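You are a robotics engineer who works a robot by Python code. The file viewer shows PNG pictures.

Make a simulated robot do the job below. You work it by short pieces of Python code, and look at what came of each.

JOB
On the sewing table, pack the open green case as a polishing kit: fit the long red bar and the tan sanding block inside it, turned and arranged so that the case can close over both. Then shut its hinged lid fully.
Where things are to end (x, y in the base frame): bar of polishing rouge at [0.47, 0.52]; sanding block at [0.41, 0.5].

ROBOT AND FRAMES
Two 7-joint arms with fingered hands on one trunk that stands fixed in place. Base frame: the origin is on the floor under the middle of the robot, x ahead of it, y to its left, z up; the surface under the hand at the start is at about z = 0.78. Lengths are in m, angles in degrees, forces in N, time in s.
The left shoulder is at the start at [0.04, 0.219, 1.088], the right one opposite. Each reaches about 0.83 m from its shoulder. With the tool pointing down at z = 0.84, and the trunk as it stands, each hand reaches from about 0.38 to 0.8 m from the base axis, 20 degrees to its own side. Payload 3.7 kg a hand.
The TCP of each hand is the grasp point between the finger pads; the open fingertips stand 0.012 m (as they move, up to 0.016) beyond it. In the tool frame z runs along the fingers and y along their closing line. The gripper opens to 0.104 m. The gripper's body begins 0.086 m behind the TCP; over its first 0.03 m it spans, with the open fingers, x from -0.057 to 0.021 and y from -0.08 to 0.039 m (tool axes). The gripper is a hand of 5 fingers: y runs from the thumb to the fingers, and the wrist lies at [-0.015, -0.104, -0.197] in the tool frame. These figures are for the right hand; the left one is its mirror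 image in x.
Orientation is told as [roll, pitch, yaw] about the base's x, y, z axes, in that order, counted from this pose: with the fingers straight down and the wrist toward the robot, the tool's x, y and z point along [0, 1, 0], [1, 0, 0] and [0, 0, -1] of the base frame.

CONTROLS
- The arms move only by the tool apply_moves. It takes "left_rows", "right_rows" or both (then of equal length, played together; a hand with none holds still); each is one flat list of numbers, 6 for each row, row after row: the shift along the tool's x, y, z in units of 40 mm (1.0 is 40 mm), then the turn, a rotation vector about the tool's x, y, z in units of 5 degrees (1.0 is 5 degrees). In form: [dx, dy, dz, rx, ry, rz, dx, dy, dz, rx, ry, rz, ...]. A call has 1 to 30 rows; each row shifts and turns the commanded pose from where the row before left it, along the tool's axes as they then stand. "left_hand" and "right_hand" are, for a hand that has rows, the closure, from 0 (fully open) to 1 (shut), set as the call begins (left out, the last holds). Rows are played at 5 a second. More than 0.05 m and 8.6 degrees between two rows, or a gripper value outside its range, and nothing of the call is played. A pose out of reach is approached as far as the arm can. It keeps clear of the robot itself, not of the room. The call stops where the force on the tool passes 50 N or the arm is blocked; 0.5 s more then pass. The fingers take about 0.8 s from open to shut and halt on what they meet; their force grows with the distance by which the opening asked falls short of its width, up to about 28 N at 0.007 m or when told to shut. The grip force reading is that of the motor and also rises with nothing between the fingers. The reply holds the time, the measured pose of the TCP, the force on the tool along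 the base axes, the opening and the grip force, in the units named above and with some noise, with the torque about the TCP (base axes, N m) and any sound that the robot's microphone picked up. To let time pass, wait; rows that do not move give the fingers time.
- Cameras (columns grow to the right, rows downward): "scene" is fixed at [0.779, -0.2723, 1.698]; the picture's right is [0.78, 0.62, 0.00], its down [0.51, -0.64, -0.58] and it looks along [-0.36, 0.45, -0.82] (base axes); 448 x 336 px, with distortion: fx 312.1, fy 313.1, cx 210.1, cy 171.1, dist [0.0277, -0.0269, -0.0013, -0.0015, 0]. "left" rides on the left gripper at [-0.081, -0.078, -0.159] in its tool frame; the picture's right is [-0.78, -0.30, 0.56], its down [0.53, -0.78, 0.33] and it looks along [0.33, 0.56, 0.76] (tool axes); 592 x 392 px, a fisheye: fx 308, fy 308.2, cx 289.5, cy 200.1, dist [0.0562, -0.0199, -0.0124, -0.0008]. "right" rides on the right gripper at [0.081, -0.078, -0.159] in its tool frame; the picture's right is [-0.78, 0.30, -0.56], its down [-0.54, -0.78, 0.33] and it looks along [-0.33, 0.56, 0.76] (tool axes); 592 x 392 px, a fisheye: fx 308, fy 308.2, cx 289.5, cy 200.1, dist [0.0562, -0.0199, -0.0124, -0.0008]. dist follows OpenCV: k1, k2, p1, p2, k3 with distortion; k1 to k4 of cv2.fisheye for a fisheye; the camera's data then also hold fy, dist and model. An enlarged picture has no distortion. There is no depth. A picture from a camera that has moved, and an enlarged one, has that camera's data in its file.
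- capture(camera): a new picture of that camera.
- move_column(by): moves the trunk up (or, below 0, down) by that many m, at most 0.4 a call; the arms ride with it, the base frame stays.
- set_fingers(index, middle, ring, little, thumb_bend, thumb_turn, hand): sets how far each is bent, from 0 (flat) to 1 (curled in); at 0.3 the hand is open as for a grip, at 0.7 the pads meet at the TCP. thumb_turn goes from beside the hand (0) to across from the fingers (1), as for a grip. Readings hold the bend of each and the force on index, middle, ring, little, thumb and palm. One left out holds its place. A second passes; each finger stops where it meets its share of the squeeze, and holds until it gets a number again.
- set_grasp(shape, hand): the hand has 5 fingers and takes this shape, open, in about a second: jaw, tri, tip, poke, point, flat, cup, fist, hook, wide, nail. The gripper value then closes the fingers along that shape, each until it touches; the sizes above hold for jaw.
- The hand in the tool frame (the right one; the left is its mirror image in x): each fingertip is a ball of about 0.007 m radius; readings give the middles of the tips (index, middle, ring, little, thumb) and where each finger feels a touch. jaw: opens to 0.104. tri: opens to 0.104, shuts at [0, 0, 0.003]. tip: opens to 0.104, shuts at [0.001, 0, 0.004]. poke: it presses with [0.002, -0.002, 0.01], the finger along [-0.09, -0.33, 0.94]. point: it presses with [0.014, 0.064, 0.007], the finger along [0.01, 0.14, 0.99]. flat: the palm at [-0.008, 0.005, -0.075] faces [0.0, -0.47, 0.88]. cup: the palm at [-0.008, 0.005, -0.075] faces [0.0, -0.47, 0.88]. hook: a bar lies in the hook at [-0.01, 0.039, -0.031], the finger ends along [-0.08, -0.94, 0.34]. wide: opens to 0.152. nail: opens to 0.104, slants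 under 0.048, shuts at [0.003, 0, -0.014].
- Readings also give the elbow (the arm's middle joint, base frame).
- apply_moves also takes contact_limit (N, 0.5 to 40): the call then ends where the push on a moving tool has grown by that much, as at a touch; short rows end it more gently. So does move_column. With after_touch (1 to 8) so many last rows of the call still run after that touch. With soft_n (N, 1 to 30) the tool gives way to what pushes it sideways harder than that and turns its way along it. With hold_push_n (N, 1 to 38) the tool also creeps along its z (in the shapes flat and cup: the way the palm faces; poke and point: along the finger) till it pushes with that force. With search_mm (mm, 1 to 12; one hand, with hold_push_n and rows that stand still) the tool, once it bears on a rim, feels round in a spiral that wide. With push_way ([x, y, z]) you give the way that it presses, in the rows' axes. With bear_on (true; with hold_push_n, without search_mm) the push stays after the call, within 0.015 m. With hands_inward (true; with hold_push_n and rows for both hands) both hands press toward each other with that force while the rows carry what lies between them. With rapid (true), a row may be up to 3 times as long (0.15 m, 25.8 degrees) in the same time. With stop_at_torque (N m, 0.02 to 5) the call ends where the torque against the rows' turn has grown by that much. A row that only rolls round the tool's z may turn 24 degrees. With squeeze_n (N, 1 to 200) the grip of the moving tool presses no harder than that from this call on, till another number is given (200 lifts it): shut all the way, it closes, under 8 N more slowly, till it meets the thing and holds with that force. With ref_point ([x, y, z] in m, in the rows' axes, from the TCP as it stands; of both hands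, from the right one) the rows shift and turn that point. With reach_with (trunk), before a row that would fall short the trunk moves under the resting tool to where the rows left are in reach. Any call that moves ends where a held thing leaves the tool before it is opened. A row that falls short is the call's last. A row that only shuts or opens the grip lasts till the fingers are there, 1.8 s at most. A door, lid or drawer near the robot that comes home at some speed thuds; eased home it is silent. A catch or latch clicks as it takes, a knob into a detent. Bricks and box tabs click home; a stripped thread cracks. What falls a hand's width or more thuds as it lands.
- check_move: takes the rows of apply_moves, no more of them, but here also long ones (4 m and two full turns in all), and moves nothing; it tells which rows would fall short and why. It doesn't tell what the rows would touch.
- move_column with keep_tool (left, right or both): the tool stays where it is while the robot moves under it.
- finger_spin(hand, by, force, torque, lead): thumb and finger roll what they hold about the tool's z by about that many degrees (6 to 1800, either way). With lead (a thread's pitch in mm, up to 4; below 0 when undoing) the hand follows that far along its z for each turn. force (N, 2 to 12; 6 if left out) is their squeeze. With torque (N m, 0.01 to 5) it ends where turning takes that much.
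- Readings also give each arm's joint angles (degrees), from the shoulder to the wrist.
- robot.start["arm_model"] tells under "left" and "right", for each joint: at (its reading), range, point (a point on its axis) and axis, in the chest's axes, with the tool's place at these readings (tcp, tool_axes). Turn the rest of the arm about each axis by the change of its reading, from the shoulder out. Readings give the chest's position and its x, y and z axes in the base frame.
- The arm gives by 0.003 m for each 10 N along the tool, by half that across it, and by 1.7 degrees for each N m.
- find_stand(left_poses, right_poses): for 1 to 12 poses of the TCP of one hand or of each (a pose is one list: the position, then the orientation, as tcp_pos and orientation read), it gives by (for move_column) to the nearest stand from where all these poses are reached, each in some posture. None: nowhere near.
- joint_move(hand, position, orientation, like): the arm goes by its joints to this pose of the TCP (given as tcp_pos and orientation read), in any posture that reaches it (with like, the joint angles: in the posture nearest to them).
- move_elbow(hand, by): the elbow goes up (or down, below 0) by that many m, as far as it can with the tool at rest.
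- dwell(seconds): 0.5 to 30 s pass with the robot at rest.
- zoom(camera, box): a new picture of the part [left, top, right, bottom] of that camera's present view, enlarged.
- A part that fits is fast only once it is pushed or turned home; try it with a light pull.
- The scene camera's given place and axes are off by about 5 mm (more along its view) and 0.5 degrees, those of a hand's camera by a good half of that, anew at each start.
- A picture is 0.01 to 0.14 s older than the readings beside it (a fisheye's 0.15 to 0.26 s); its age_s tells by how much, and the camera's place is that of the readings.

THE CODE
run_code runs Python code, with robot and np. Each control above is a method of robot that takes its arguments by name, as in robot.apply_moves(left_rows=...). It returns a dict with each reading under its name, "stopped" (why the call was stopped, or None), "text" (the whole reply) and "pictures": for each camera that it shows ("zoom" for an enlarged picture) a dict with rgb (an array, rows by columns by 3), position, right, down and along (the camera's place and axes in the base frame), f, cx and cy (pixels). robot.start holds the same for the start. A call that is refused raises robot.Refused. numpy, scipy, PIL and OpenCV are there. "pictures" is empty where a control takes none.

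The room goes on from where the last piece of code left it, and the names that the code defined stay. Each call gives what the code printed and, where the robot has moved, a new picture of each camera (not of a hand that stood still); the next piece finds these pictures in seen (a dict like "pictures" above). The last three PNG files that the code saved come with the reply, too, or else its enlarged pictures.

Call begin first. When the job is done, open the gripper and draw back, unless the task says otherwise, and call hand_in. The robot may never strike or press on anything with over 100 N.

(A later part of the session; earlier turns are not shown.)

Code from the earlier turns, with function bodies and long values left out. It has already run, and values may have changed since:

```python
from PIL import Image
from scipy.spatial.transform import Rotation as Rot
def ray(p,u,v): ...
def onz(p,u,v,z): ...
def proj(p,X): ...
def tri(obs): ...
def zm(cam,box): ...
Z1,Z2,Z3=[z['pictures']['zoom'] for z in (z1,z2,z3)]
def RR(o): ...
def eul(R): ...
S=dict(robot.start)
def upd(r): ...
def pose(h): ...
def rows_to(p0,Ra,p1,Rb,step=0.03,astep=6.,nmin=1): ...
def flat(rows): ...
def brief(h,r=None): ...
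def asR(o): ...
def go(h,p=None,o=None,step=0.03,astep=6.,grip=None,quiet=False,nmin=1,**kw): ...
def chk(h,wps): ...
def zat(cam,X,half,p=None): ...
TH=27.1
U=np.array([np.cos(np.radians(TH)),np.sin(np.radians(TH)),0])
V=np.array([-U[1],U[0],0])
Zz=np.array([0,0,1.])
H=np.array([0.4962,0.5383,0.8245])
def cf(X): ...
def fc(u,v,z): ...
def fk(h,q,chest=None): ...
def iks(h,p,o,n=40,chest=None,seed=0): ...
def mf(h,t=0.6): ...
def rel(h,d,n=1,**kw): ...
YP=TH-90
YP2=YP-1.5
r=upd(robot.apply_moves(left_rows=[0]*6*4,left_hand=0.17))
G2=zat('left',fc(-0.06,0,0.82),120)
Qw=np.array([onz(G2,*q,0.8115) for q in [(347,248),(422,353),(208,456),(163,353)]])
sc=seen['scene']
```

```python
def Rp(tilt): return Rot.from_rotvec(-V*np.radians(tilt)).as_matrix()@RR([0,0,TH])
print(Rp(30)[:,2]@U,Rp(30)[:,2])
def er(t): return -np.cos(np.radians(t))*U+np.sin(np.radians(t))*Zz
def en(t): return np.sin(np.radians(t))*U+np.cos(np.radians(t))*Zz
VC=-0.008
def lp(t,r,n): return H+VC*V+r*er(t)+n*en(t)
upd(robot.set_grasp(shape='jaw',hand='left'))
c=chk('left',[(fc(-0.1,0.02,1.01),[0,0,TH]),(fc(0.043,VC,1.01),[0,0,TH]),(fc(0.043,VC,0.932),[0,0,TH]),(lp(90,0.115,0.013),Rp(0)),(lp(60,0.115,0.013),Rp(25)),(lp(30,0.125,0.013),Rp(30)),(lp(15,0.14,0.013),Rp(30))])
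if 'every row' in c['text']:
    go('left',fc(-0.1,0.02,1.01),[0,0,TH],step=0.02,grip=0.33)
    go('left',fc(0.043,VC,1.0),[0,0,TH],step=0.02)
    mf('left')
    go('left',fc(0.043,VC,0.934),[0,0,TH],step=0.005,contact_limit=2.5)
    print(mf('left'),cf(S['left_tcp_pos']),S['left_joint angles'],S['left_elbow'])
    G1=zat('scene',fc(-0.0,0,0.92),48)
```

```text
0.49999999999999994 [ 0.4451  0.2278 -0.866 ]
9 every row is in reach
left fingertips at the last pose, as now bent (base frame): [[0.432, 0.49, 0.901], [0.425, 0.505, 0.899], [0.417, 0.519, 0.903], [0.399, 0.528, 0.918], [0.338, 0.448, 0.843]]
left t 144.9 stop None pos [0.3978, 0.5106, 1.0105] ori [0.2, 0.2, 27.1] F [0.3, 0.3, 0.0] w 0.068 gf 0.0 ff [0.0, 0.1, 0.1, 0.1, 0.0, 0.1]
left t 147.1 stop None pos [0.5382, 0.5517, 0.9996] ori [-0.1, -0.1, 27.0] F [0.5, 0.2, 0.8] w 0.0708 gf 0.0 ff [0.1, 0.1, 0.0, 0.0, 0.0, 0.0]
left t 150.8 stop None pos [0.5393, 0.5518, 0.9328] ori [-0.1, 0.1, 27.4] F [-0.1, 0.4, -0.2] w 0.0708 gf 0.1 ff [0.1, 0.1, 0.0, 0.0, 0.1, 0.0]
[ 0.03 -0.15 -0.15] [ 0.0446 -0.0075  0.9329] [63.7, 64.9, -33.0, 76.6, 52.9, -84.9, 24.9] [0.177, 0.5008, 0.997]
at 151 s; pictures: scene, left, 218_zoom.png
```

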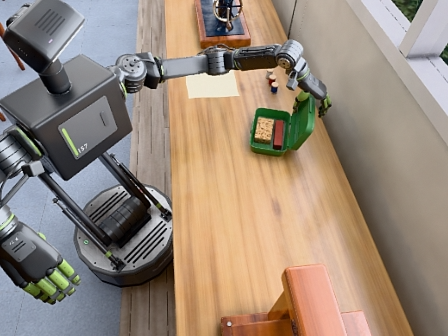

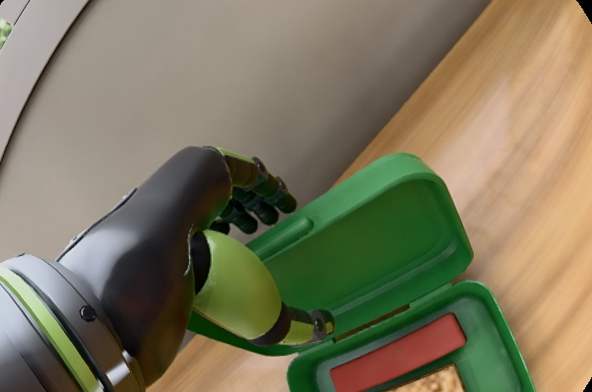

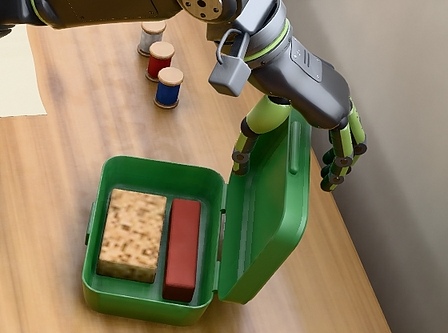

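```python
def path(h,wps,**kw):
    p0,Ra=pose(h);rows=[]
    for p,o in wps:
        p=np.array(p,float);Rb=asR(o);rows+=rows_to(p0,Ra,p,Rb,0.02,5);p0,Ra=p,Rb
    r=upd(robot.apply_moves(**{h+'_rows':flat(rows)},**kw));brief(h,r);return r
def tilt(t): return float(np.clip((95-t)*0.7,0,30))
path('left',[(lp(t,0.116,0.0),Rp(tilt(t))) for t in np.arange(109,77,-2.0)],contact_limit=5)
print(mf('left'),cf(S['left_tcp_pos']),S.get('left_touch'))
G1=zat('scene',fc(-0.0,0,0.92),48)
```

```text
left t 155.2 stop None pos [0.4789, 0.5202, 0.9374] ori [0.0, -11.2, 27.0] F [-0.1, 0.1, -0.3] w 0.0709 gf 0.1 ff [0.0, 0.2, 0.0, 0.0, 0.0, 0.1]
[-0.16  0.15  0.19] [-0.0236 -0.0078  0.9379] [[-0.0068, 0.054, -0.0107], [0.0098, 0.0538, 0.0037], [0.0264, 0.0538, -0.0004], None, [-0.0008, -0.0562, -0.0126]]
at 156 s; pictures: scene, left, 223_zoom.png
```

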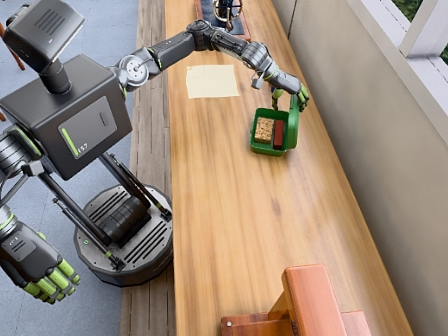

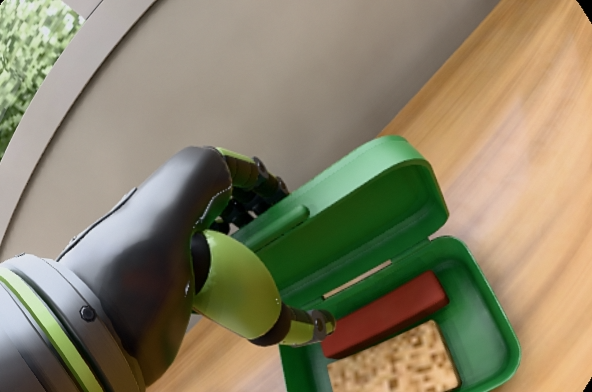

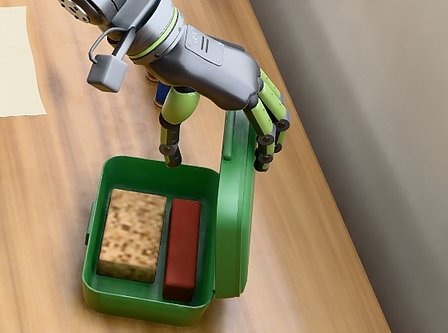

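```python
path('left',[(lp(t,0.116,0.0),Rp(tilt(t))) for t in np.arange(77,45,-2.0)],contact_limit=5)
print(mf('left'),cf(S['left_tcp_pos']),S['left_finger forces'],S['left_joint angles'],S['left_elbow'])
G1=zat('scene',fc(-0.04,0,0.90),48)
```

```text
left t 159.6 stop None pos [0.4299, 0.496, 0.9095] ori [0.4, -29.9, 27.1] F [0.2, 0.1, -1.4] w 0.0708 gf 0.0 ff [0.2, 0.0, 0.1, 0.1, 0.3, 0.0]
[-0.32 -0.01 -0.23] [-0.078  -0.0079  0.9097] [0.0, 0.0, 0.0, 0.1, 0.3, 0.0] [42.1, 107.4, -55.0, 129.7, 18.9, -50.3, 93.2] [-0.0054, 0.5261, 1.1137]
at 160 s; pictures: scene, left, 228_zoom.png
```

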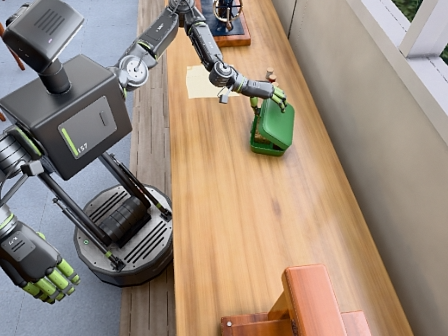

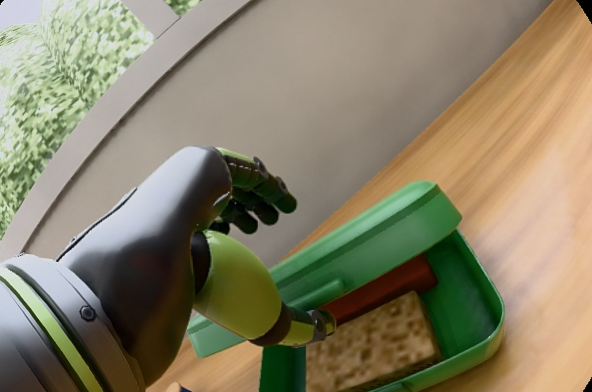

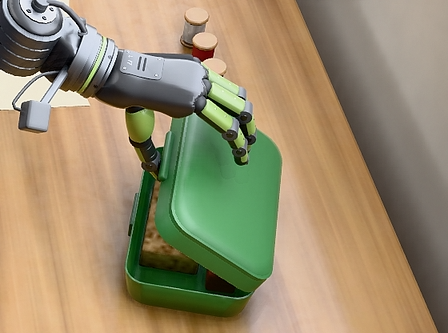

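```python
tt=np.array(S['left_fingertips'][4]);print(tt)
R30=Rp(30)
Tn=pose('left')[0]+pose('left')[1]@tt;c0=cf(Tn);print(c0,np.hypot(c0[0],c0[2]-H[2]),np.degrees(np.arctan2(c0[2]-H[2],-c0[0])))
def thumb_at(u,z): return fc(u,VC,z)-R30@tt
wps=[]
for a,rr in zip(np.linspace(27,6,12),np.linspace(0.1295,0.134,12)):
    wps.append((thumb_at(-rr*np.cos(np.radians(a)),H[2]+rr*np.sin(np.radians(a))),R30))
c=chk('left',wps[::3]+[wps[-1],(thumb_at(-0.165,0.83),R30)])
if 'every row' in c['text']:
    path('left',wps,contact_limit=3)
    print(mf('left'),cf(pose('left')[0]+pose('left')[1]@tt),S['left_finger forces'],S['left_joint angles'])
    G1=zat('scene',fc(-0.08,0,0.85),40)
    G3=zat('left',fc(-0.13,-0.02,0.83),110)
```

```text
[ 0.     -0.0425  0.0029]
[-0.1134 -0.0079  0.886 ] 0.1289854957298422 28.476636633764485
6 every row is in reach
left fingertips at the last pose, as now bent (base frame): [[0.422, 0.484, 0.871], [0.414, 0.499, 0.871], [0.405, 0.512, 0.875], [0.394, 0.524, 0.887], [0.353, 0.456, 0.829]]
left t 163.5 stop None pos [0.4122, 0.4868, 0.864] ori [-0.2, -29.9, 26.9] F [-0.5, 0.0, -0.2] w 0.0719 gf 0.0 ff [0.0, 0.0, 0.1, 0.0, 0.8, 0.0]
[-1.11 -0.67 -0.3 ] [-0.1336 -0.0076  0.8403] [0.1, 0.0, 0.1, 0.0, 0.9, 0.0] [41.8, 106.6, -65.8, 132.1, 4.1, -51.1, 104.7]
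at 164 s; pictures: scene, left, 234_zoom.png, 236_zoom.png
```

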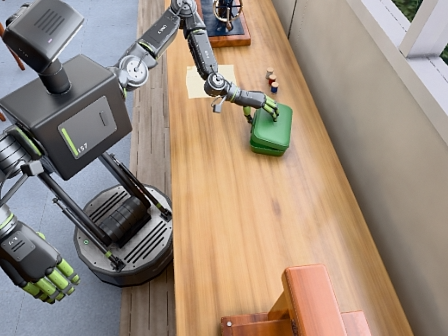

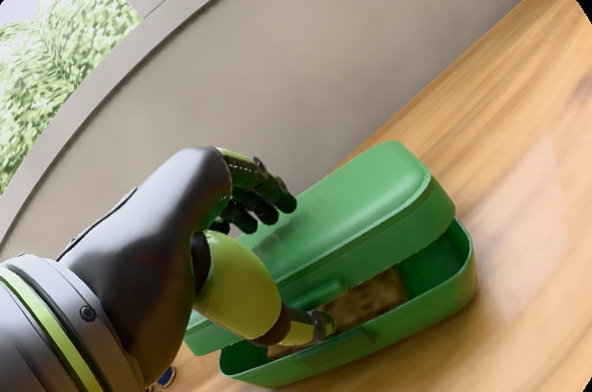

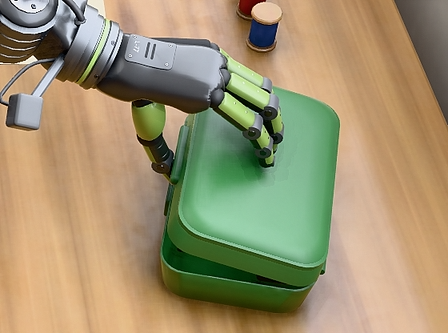

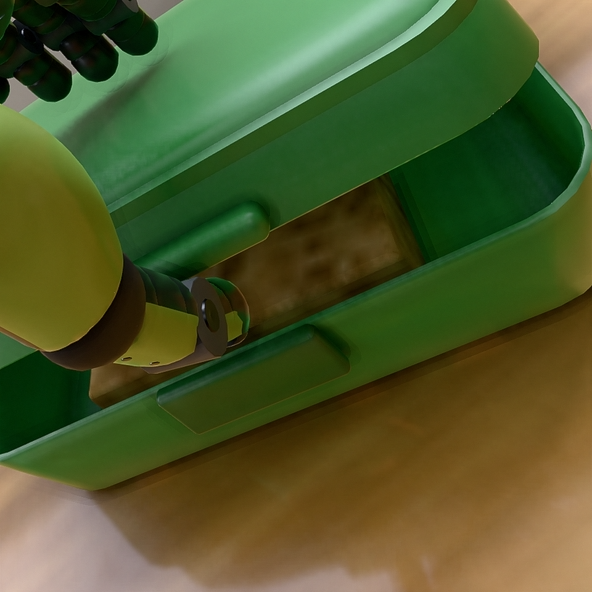

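```python
pts=[(-0.1336,0.840),(-0.142,0.8355),(-0.149,0.8325),(-0.154,0.829),(-0.168,0.829)]
wps=[]
for (a,b) in zip(pts[:-1],pts[1:]):
    n=max(2,int(np.hypot(a[0]-b[0],a[1]-b[1])/0.0015))
    for s in np.linspace(0,1,n+1)[1:]:
        wps.append((thumb_at(a[0]+(b[0]-a[0])*s,a[1]+(b[1]-a[1])*s),R30))
print(len(wps))
r=path('left',wps,contact_limit=4)
print([l for l in r['text'].split('\n') if 'sound' in l or 'hear' in l], [k for k in r if k not in robot.start])
print(mf('left'),cf(pose('left')[0]+pose('left')[1]@tt),S['left_finger forces'],S['left_joint angles'])
G1=zat('scene',fc(-0.08,0,0.85),40)
G3=zat('left',fc(-0.13,-0.02,0.83),110)
```

```text
24
left t 169.4 stop None pos [0.3822, 0.4697, 0.8515] ori [0.2, -29.9, 27.2] F [-0.2, 0.0, -0.5] w 0.0705 gf 0.1 ff [0.1, 0.1, 0.0, 0.0, 0.0, 0.0]
['heard: click'] ["left joints allow a turn about the tool's z of", 'heard']
[-0.07 -0.34  0.09] [-0.1669 -0.0085  0.8283] [0.1, 0.0, 0.1, 0.0, 0.0, 0.0] [41.3, 109.2, -70.8, 138.1, -2.2, -55.3, 110.1]
at 170 s; pictures: scene, left, 241_zoom.png, 243_zoom.png
```

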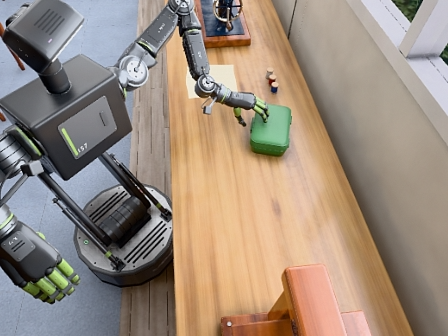

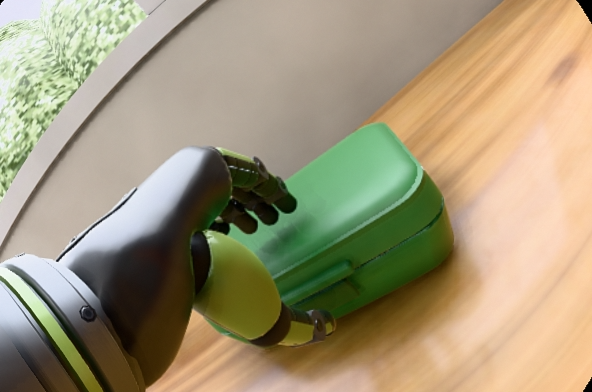

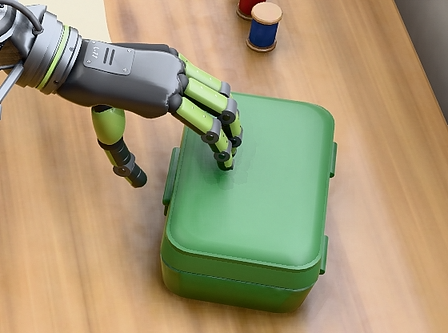

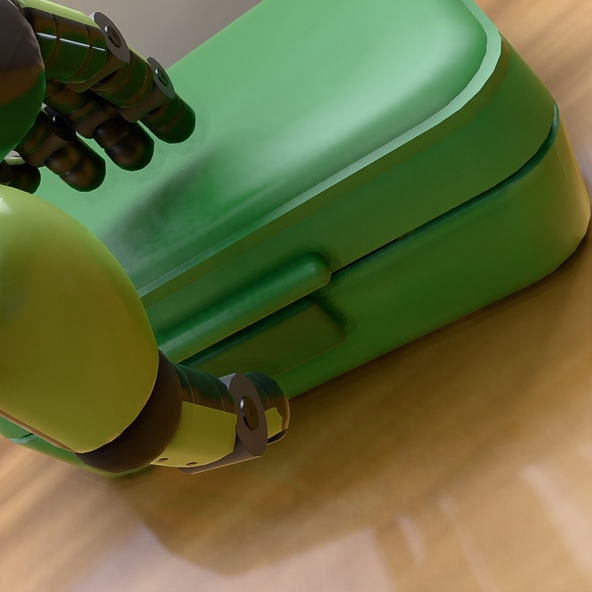

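```python
P0=pose('left')[0].copy()
rel('left',-U*0.01,n=3)
r=rel('left',[0,0,-0.024],n=16,contact_limit=8);brief('left',r);print(r.get('heard'))
print(mf('left'),S['left_finger forces'],[cf(pose('left')[0]+pose('left')[1]@np.array(t)) for t in S['left_fingertips'][:3]])
G4=zat('left',fc(-0.138,-0.05,0.825),60)
go('left',P0,R30,step=0.005);mf('left')
G5=zat('left',fc(-0.13,-0.02,0.83),110)
```

```text
left t 174.0 stop stopped in row 12 (left hand): the force on the tool changed by as much as was asked; the commanded pose now lies on the row's line, as far along as the tool got pos [0.3751, 0.4661, 0.8425] ori [0.4, -30.9, 27.0] F [-0.1, 0.2, 3.8] w 0.0705 gf 0.1 ff [0.3, 3.4, 0.0, 0.0, 0.0, 0.0]
None
[ 0.06 -0.55  3.73] [0.2, 3.8, 0.0, 0.0, 0.0, 0.1] [array([-0.102 , -0.0146,  0.8606]), array([-0.1026,  0.0018,  0.8609]), array([-0.1047,  0.0172,  0.8646])]
left t 175.6 stop None pos [0.384, 0.4708, 0.8492] ori [0.1, -29.8, 27.2] F [-0.1, 1.1, -0.3] w 0.0696 gf 0.2 ff [0.0, 0.1, 0.0, 0.0, 0.0, 0.1]
at 176 s; pictures: scene, 249_zoom.png, 253_zoom.png
```

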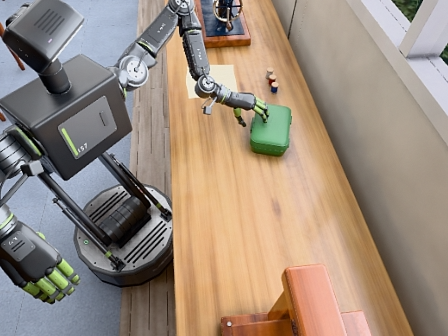

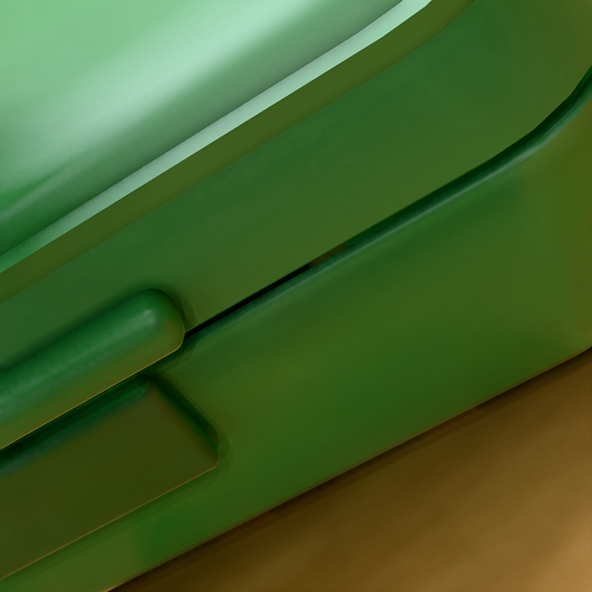

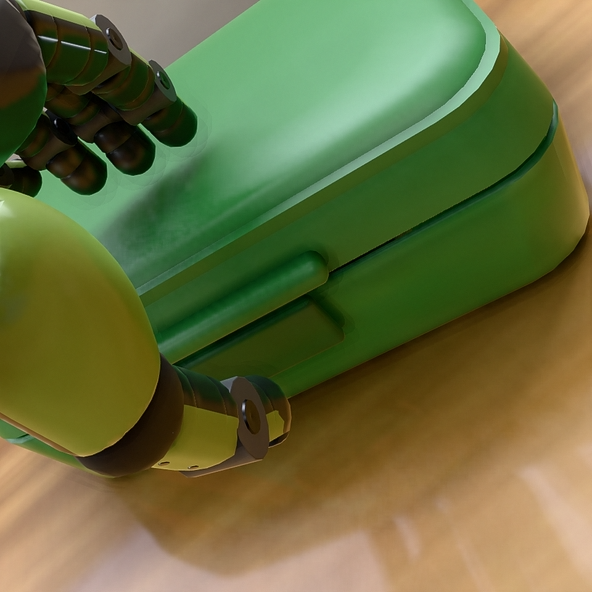

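```python
go('left',pose('left')[0]+[0,0,0.07],R30,step=0.012)
c=chk('left',[(fc(-0.08,-0.05,0.95),[0,0,TH]),(fc(-0.02,-0.2,0.93),[0,0,45]),(fc(0.06,-0.22,0.84),[0,0,55])])
Gs=zat('scene',fc(-0.07,-0.104,0.824),27)
Image.fromarray(Gs['rgb']).resize((1344,int(1344*Gs['rgb'].shape[0]/Gs['rgb'].shape[1])),Image.LANCZOS).save('a.png')
```

```text
left t 177.8 stop None pos [0.3821, 0.4726, 0.9199] ori [0.2, -29.8, 27.1] F [0.0, -0.6, -1.1] w 0.0698 gf 0.0 ff [0.0, 0.0, 0.1, 0.0, 0.0, 0.0]
7 every row is in reach
left fingertips at the last pose, as now bent (base frame): [[0.679, 0.398, 0.837], [0.665, 0.408, 0.837], [0.652, 0.417, 0.841], [0.641, 0.428, 0.854], [0.626, 0.332, 0.838]]
at 178 s; pictures: scene, left, a.png
```

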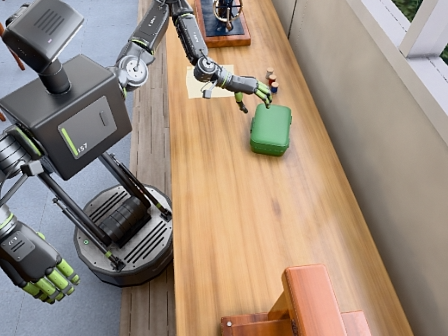

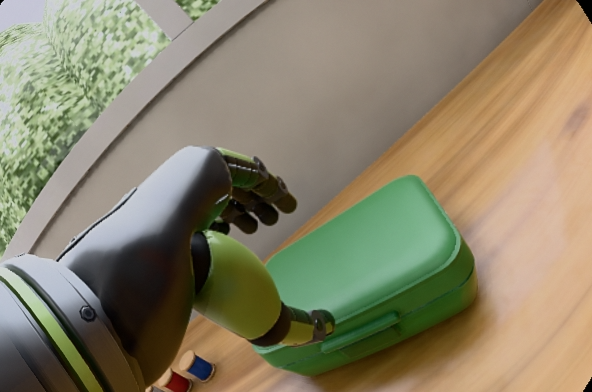

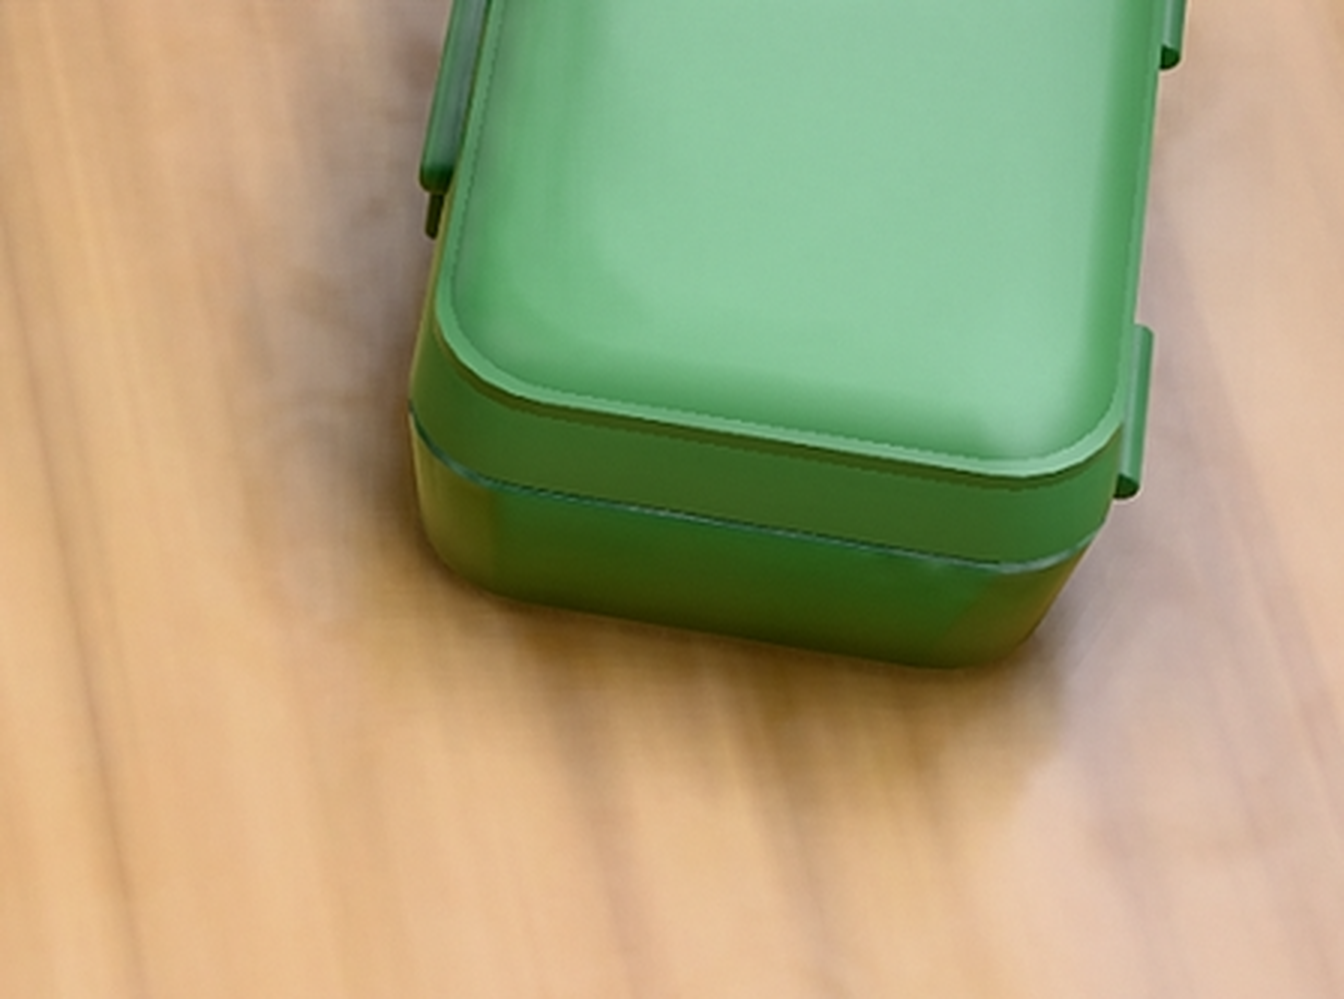

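```python
go('left',fc(-0.15,-0.02,1.04),[0,0,15],step=0.02,grip=0.0)
upd(robot.apply_moves(right_rows=[0]*6*3,right_hand=0.0))
mf('left',1.5)
F1=zm('scene',[235,75,335,170])['rgb']
Image.fromarray(np.hstack([Z1['rgb'],F1])).save('a.png')
Image.fromarray(np.hstack([robot.start['pictures']['scene']['rgb'],robot.capture(camera='scene')['pictures']['scene']['rgb']])).save('b.png')
```

```text
left t 179.6 stop None pos [0.3726, 0.4508, 1.0401] ori [-0.3, 0.0, 14.7] F [-0.5, -0.1, 0.0] w 0.0985 gf 0.2 ff [0.0, 0.0, 0.0, 0.1, 0.0, 0.0]
at 188 s; pictures: scene, right, left, a.png, b.png
```

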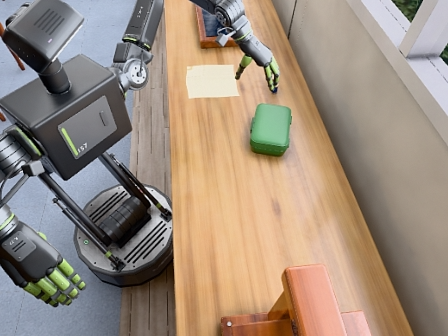

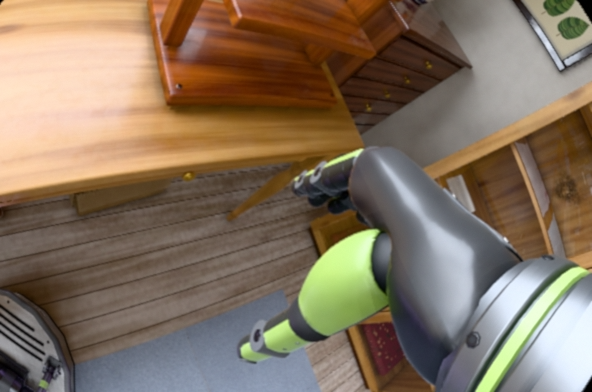

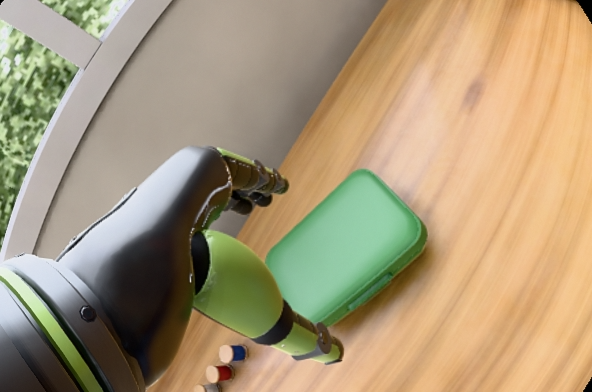

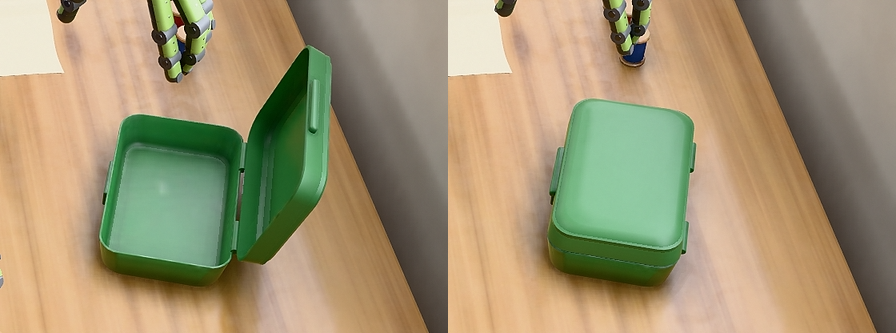

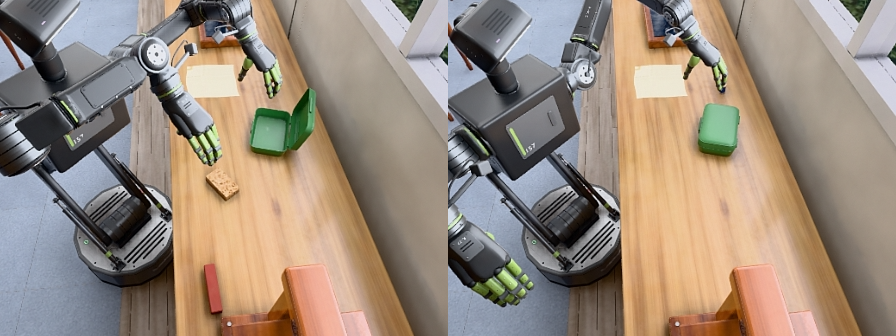

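Request:
hand_in()

```text
Handed in.
```

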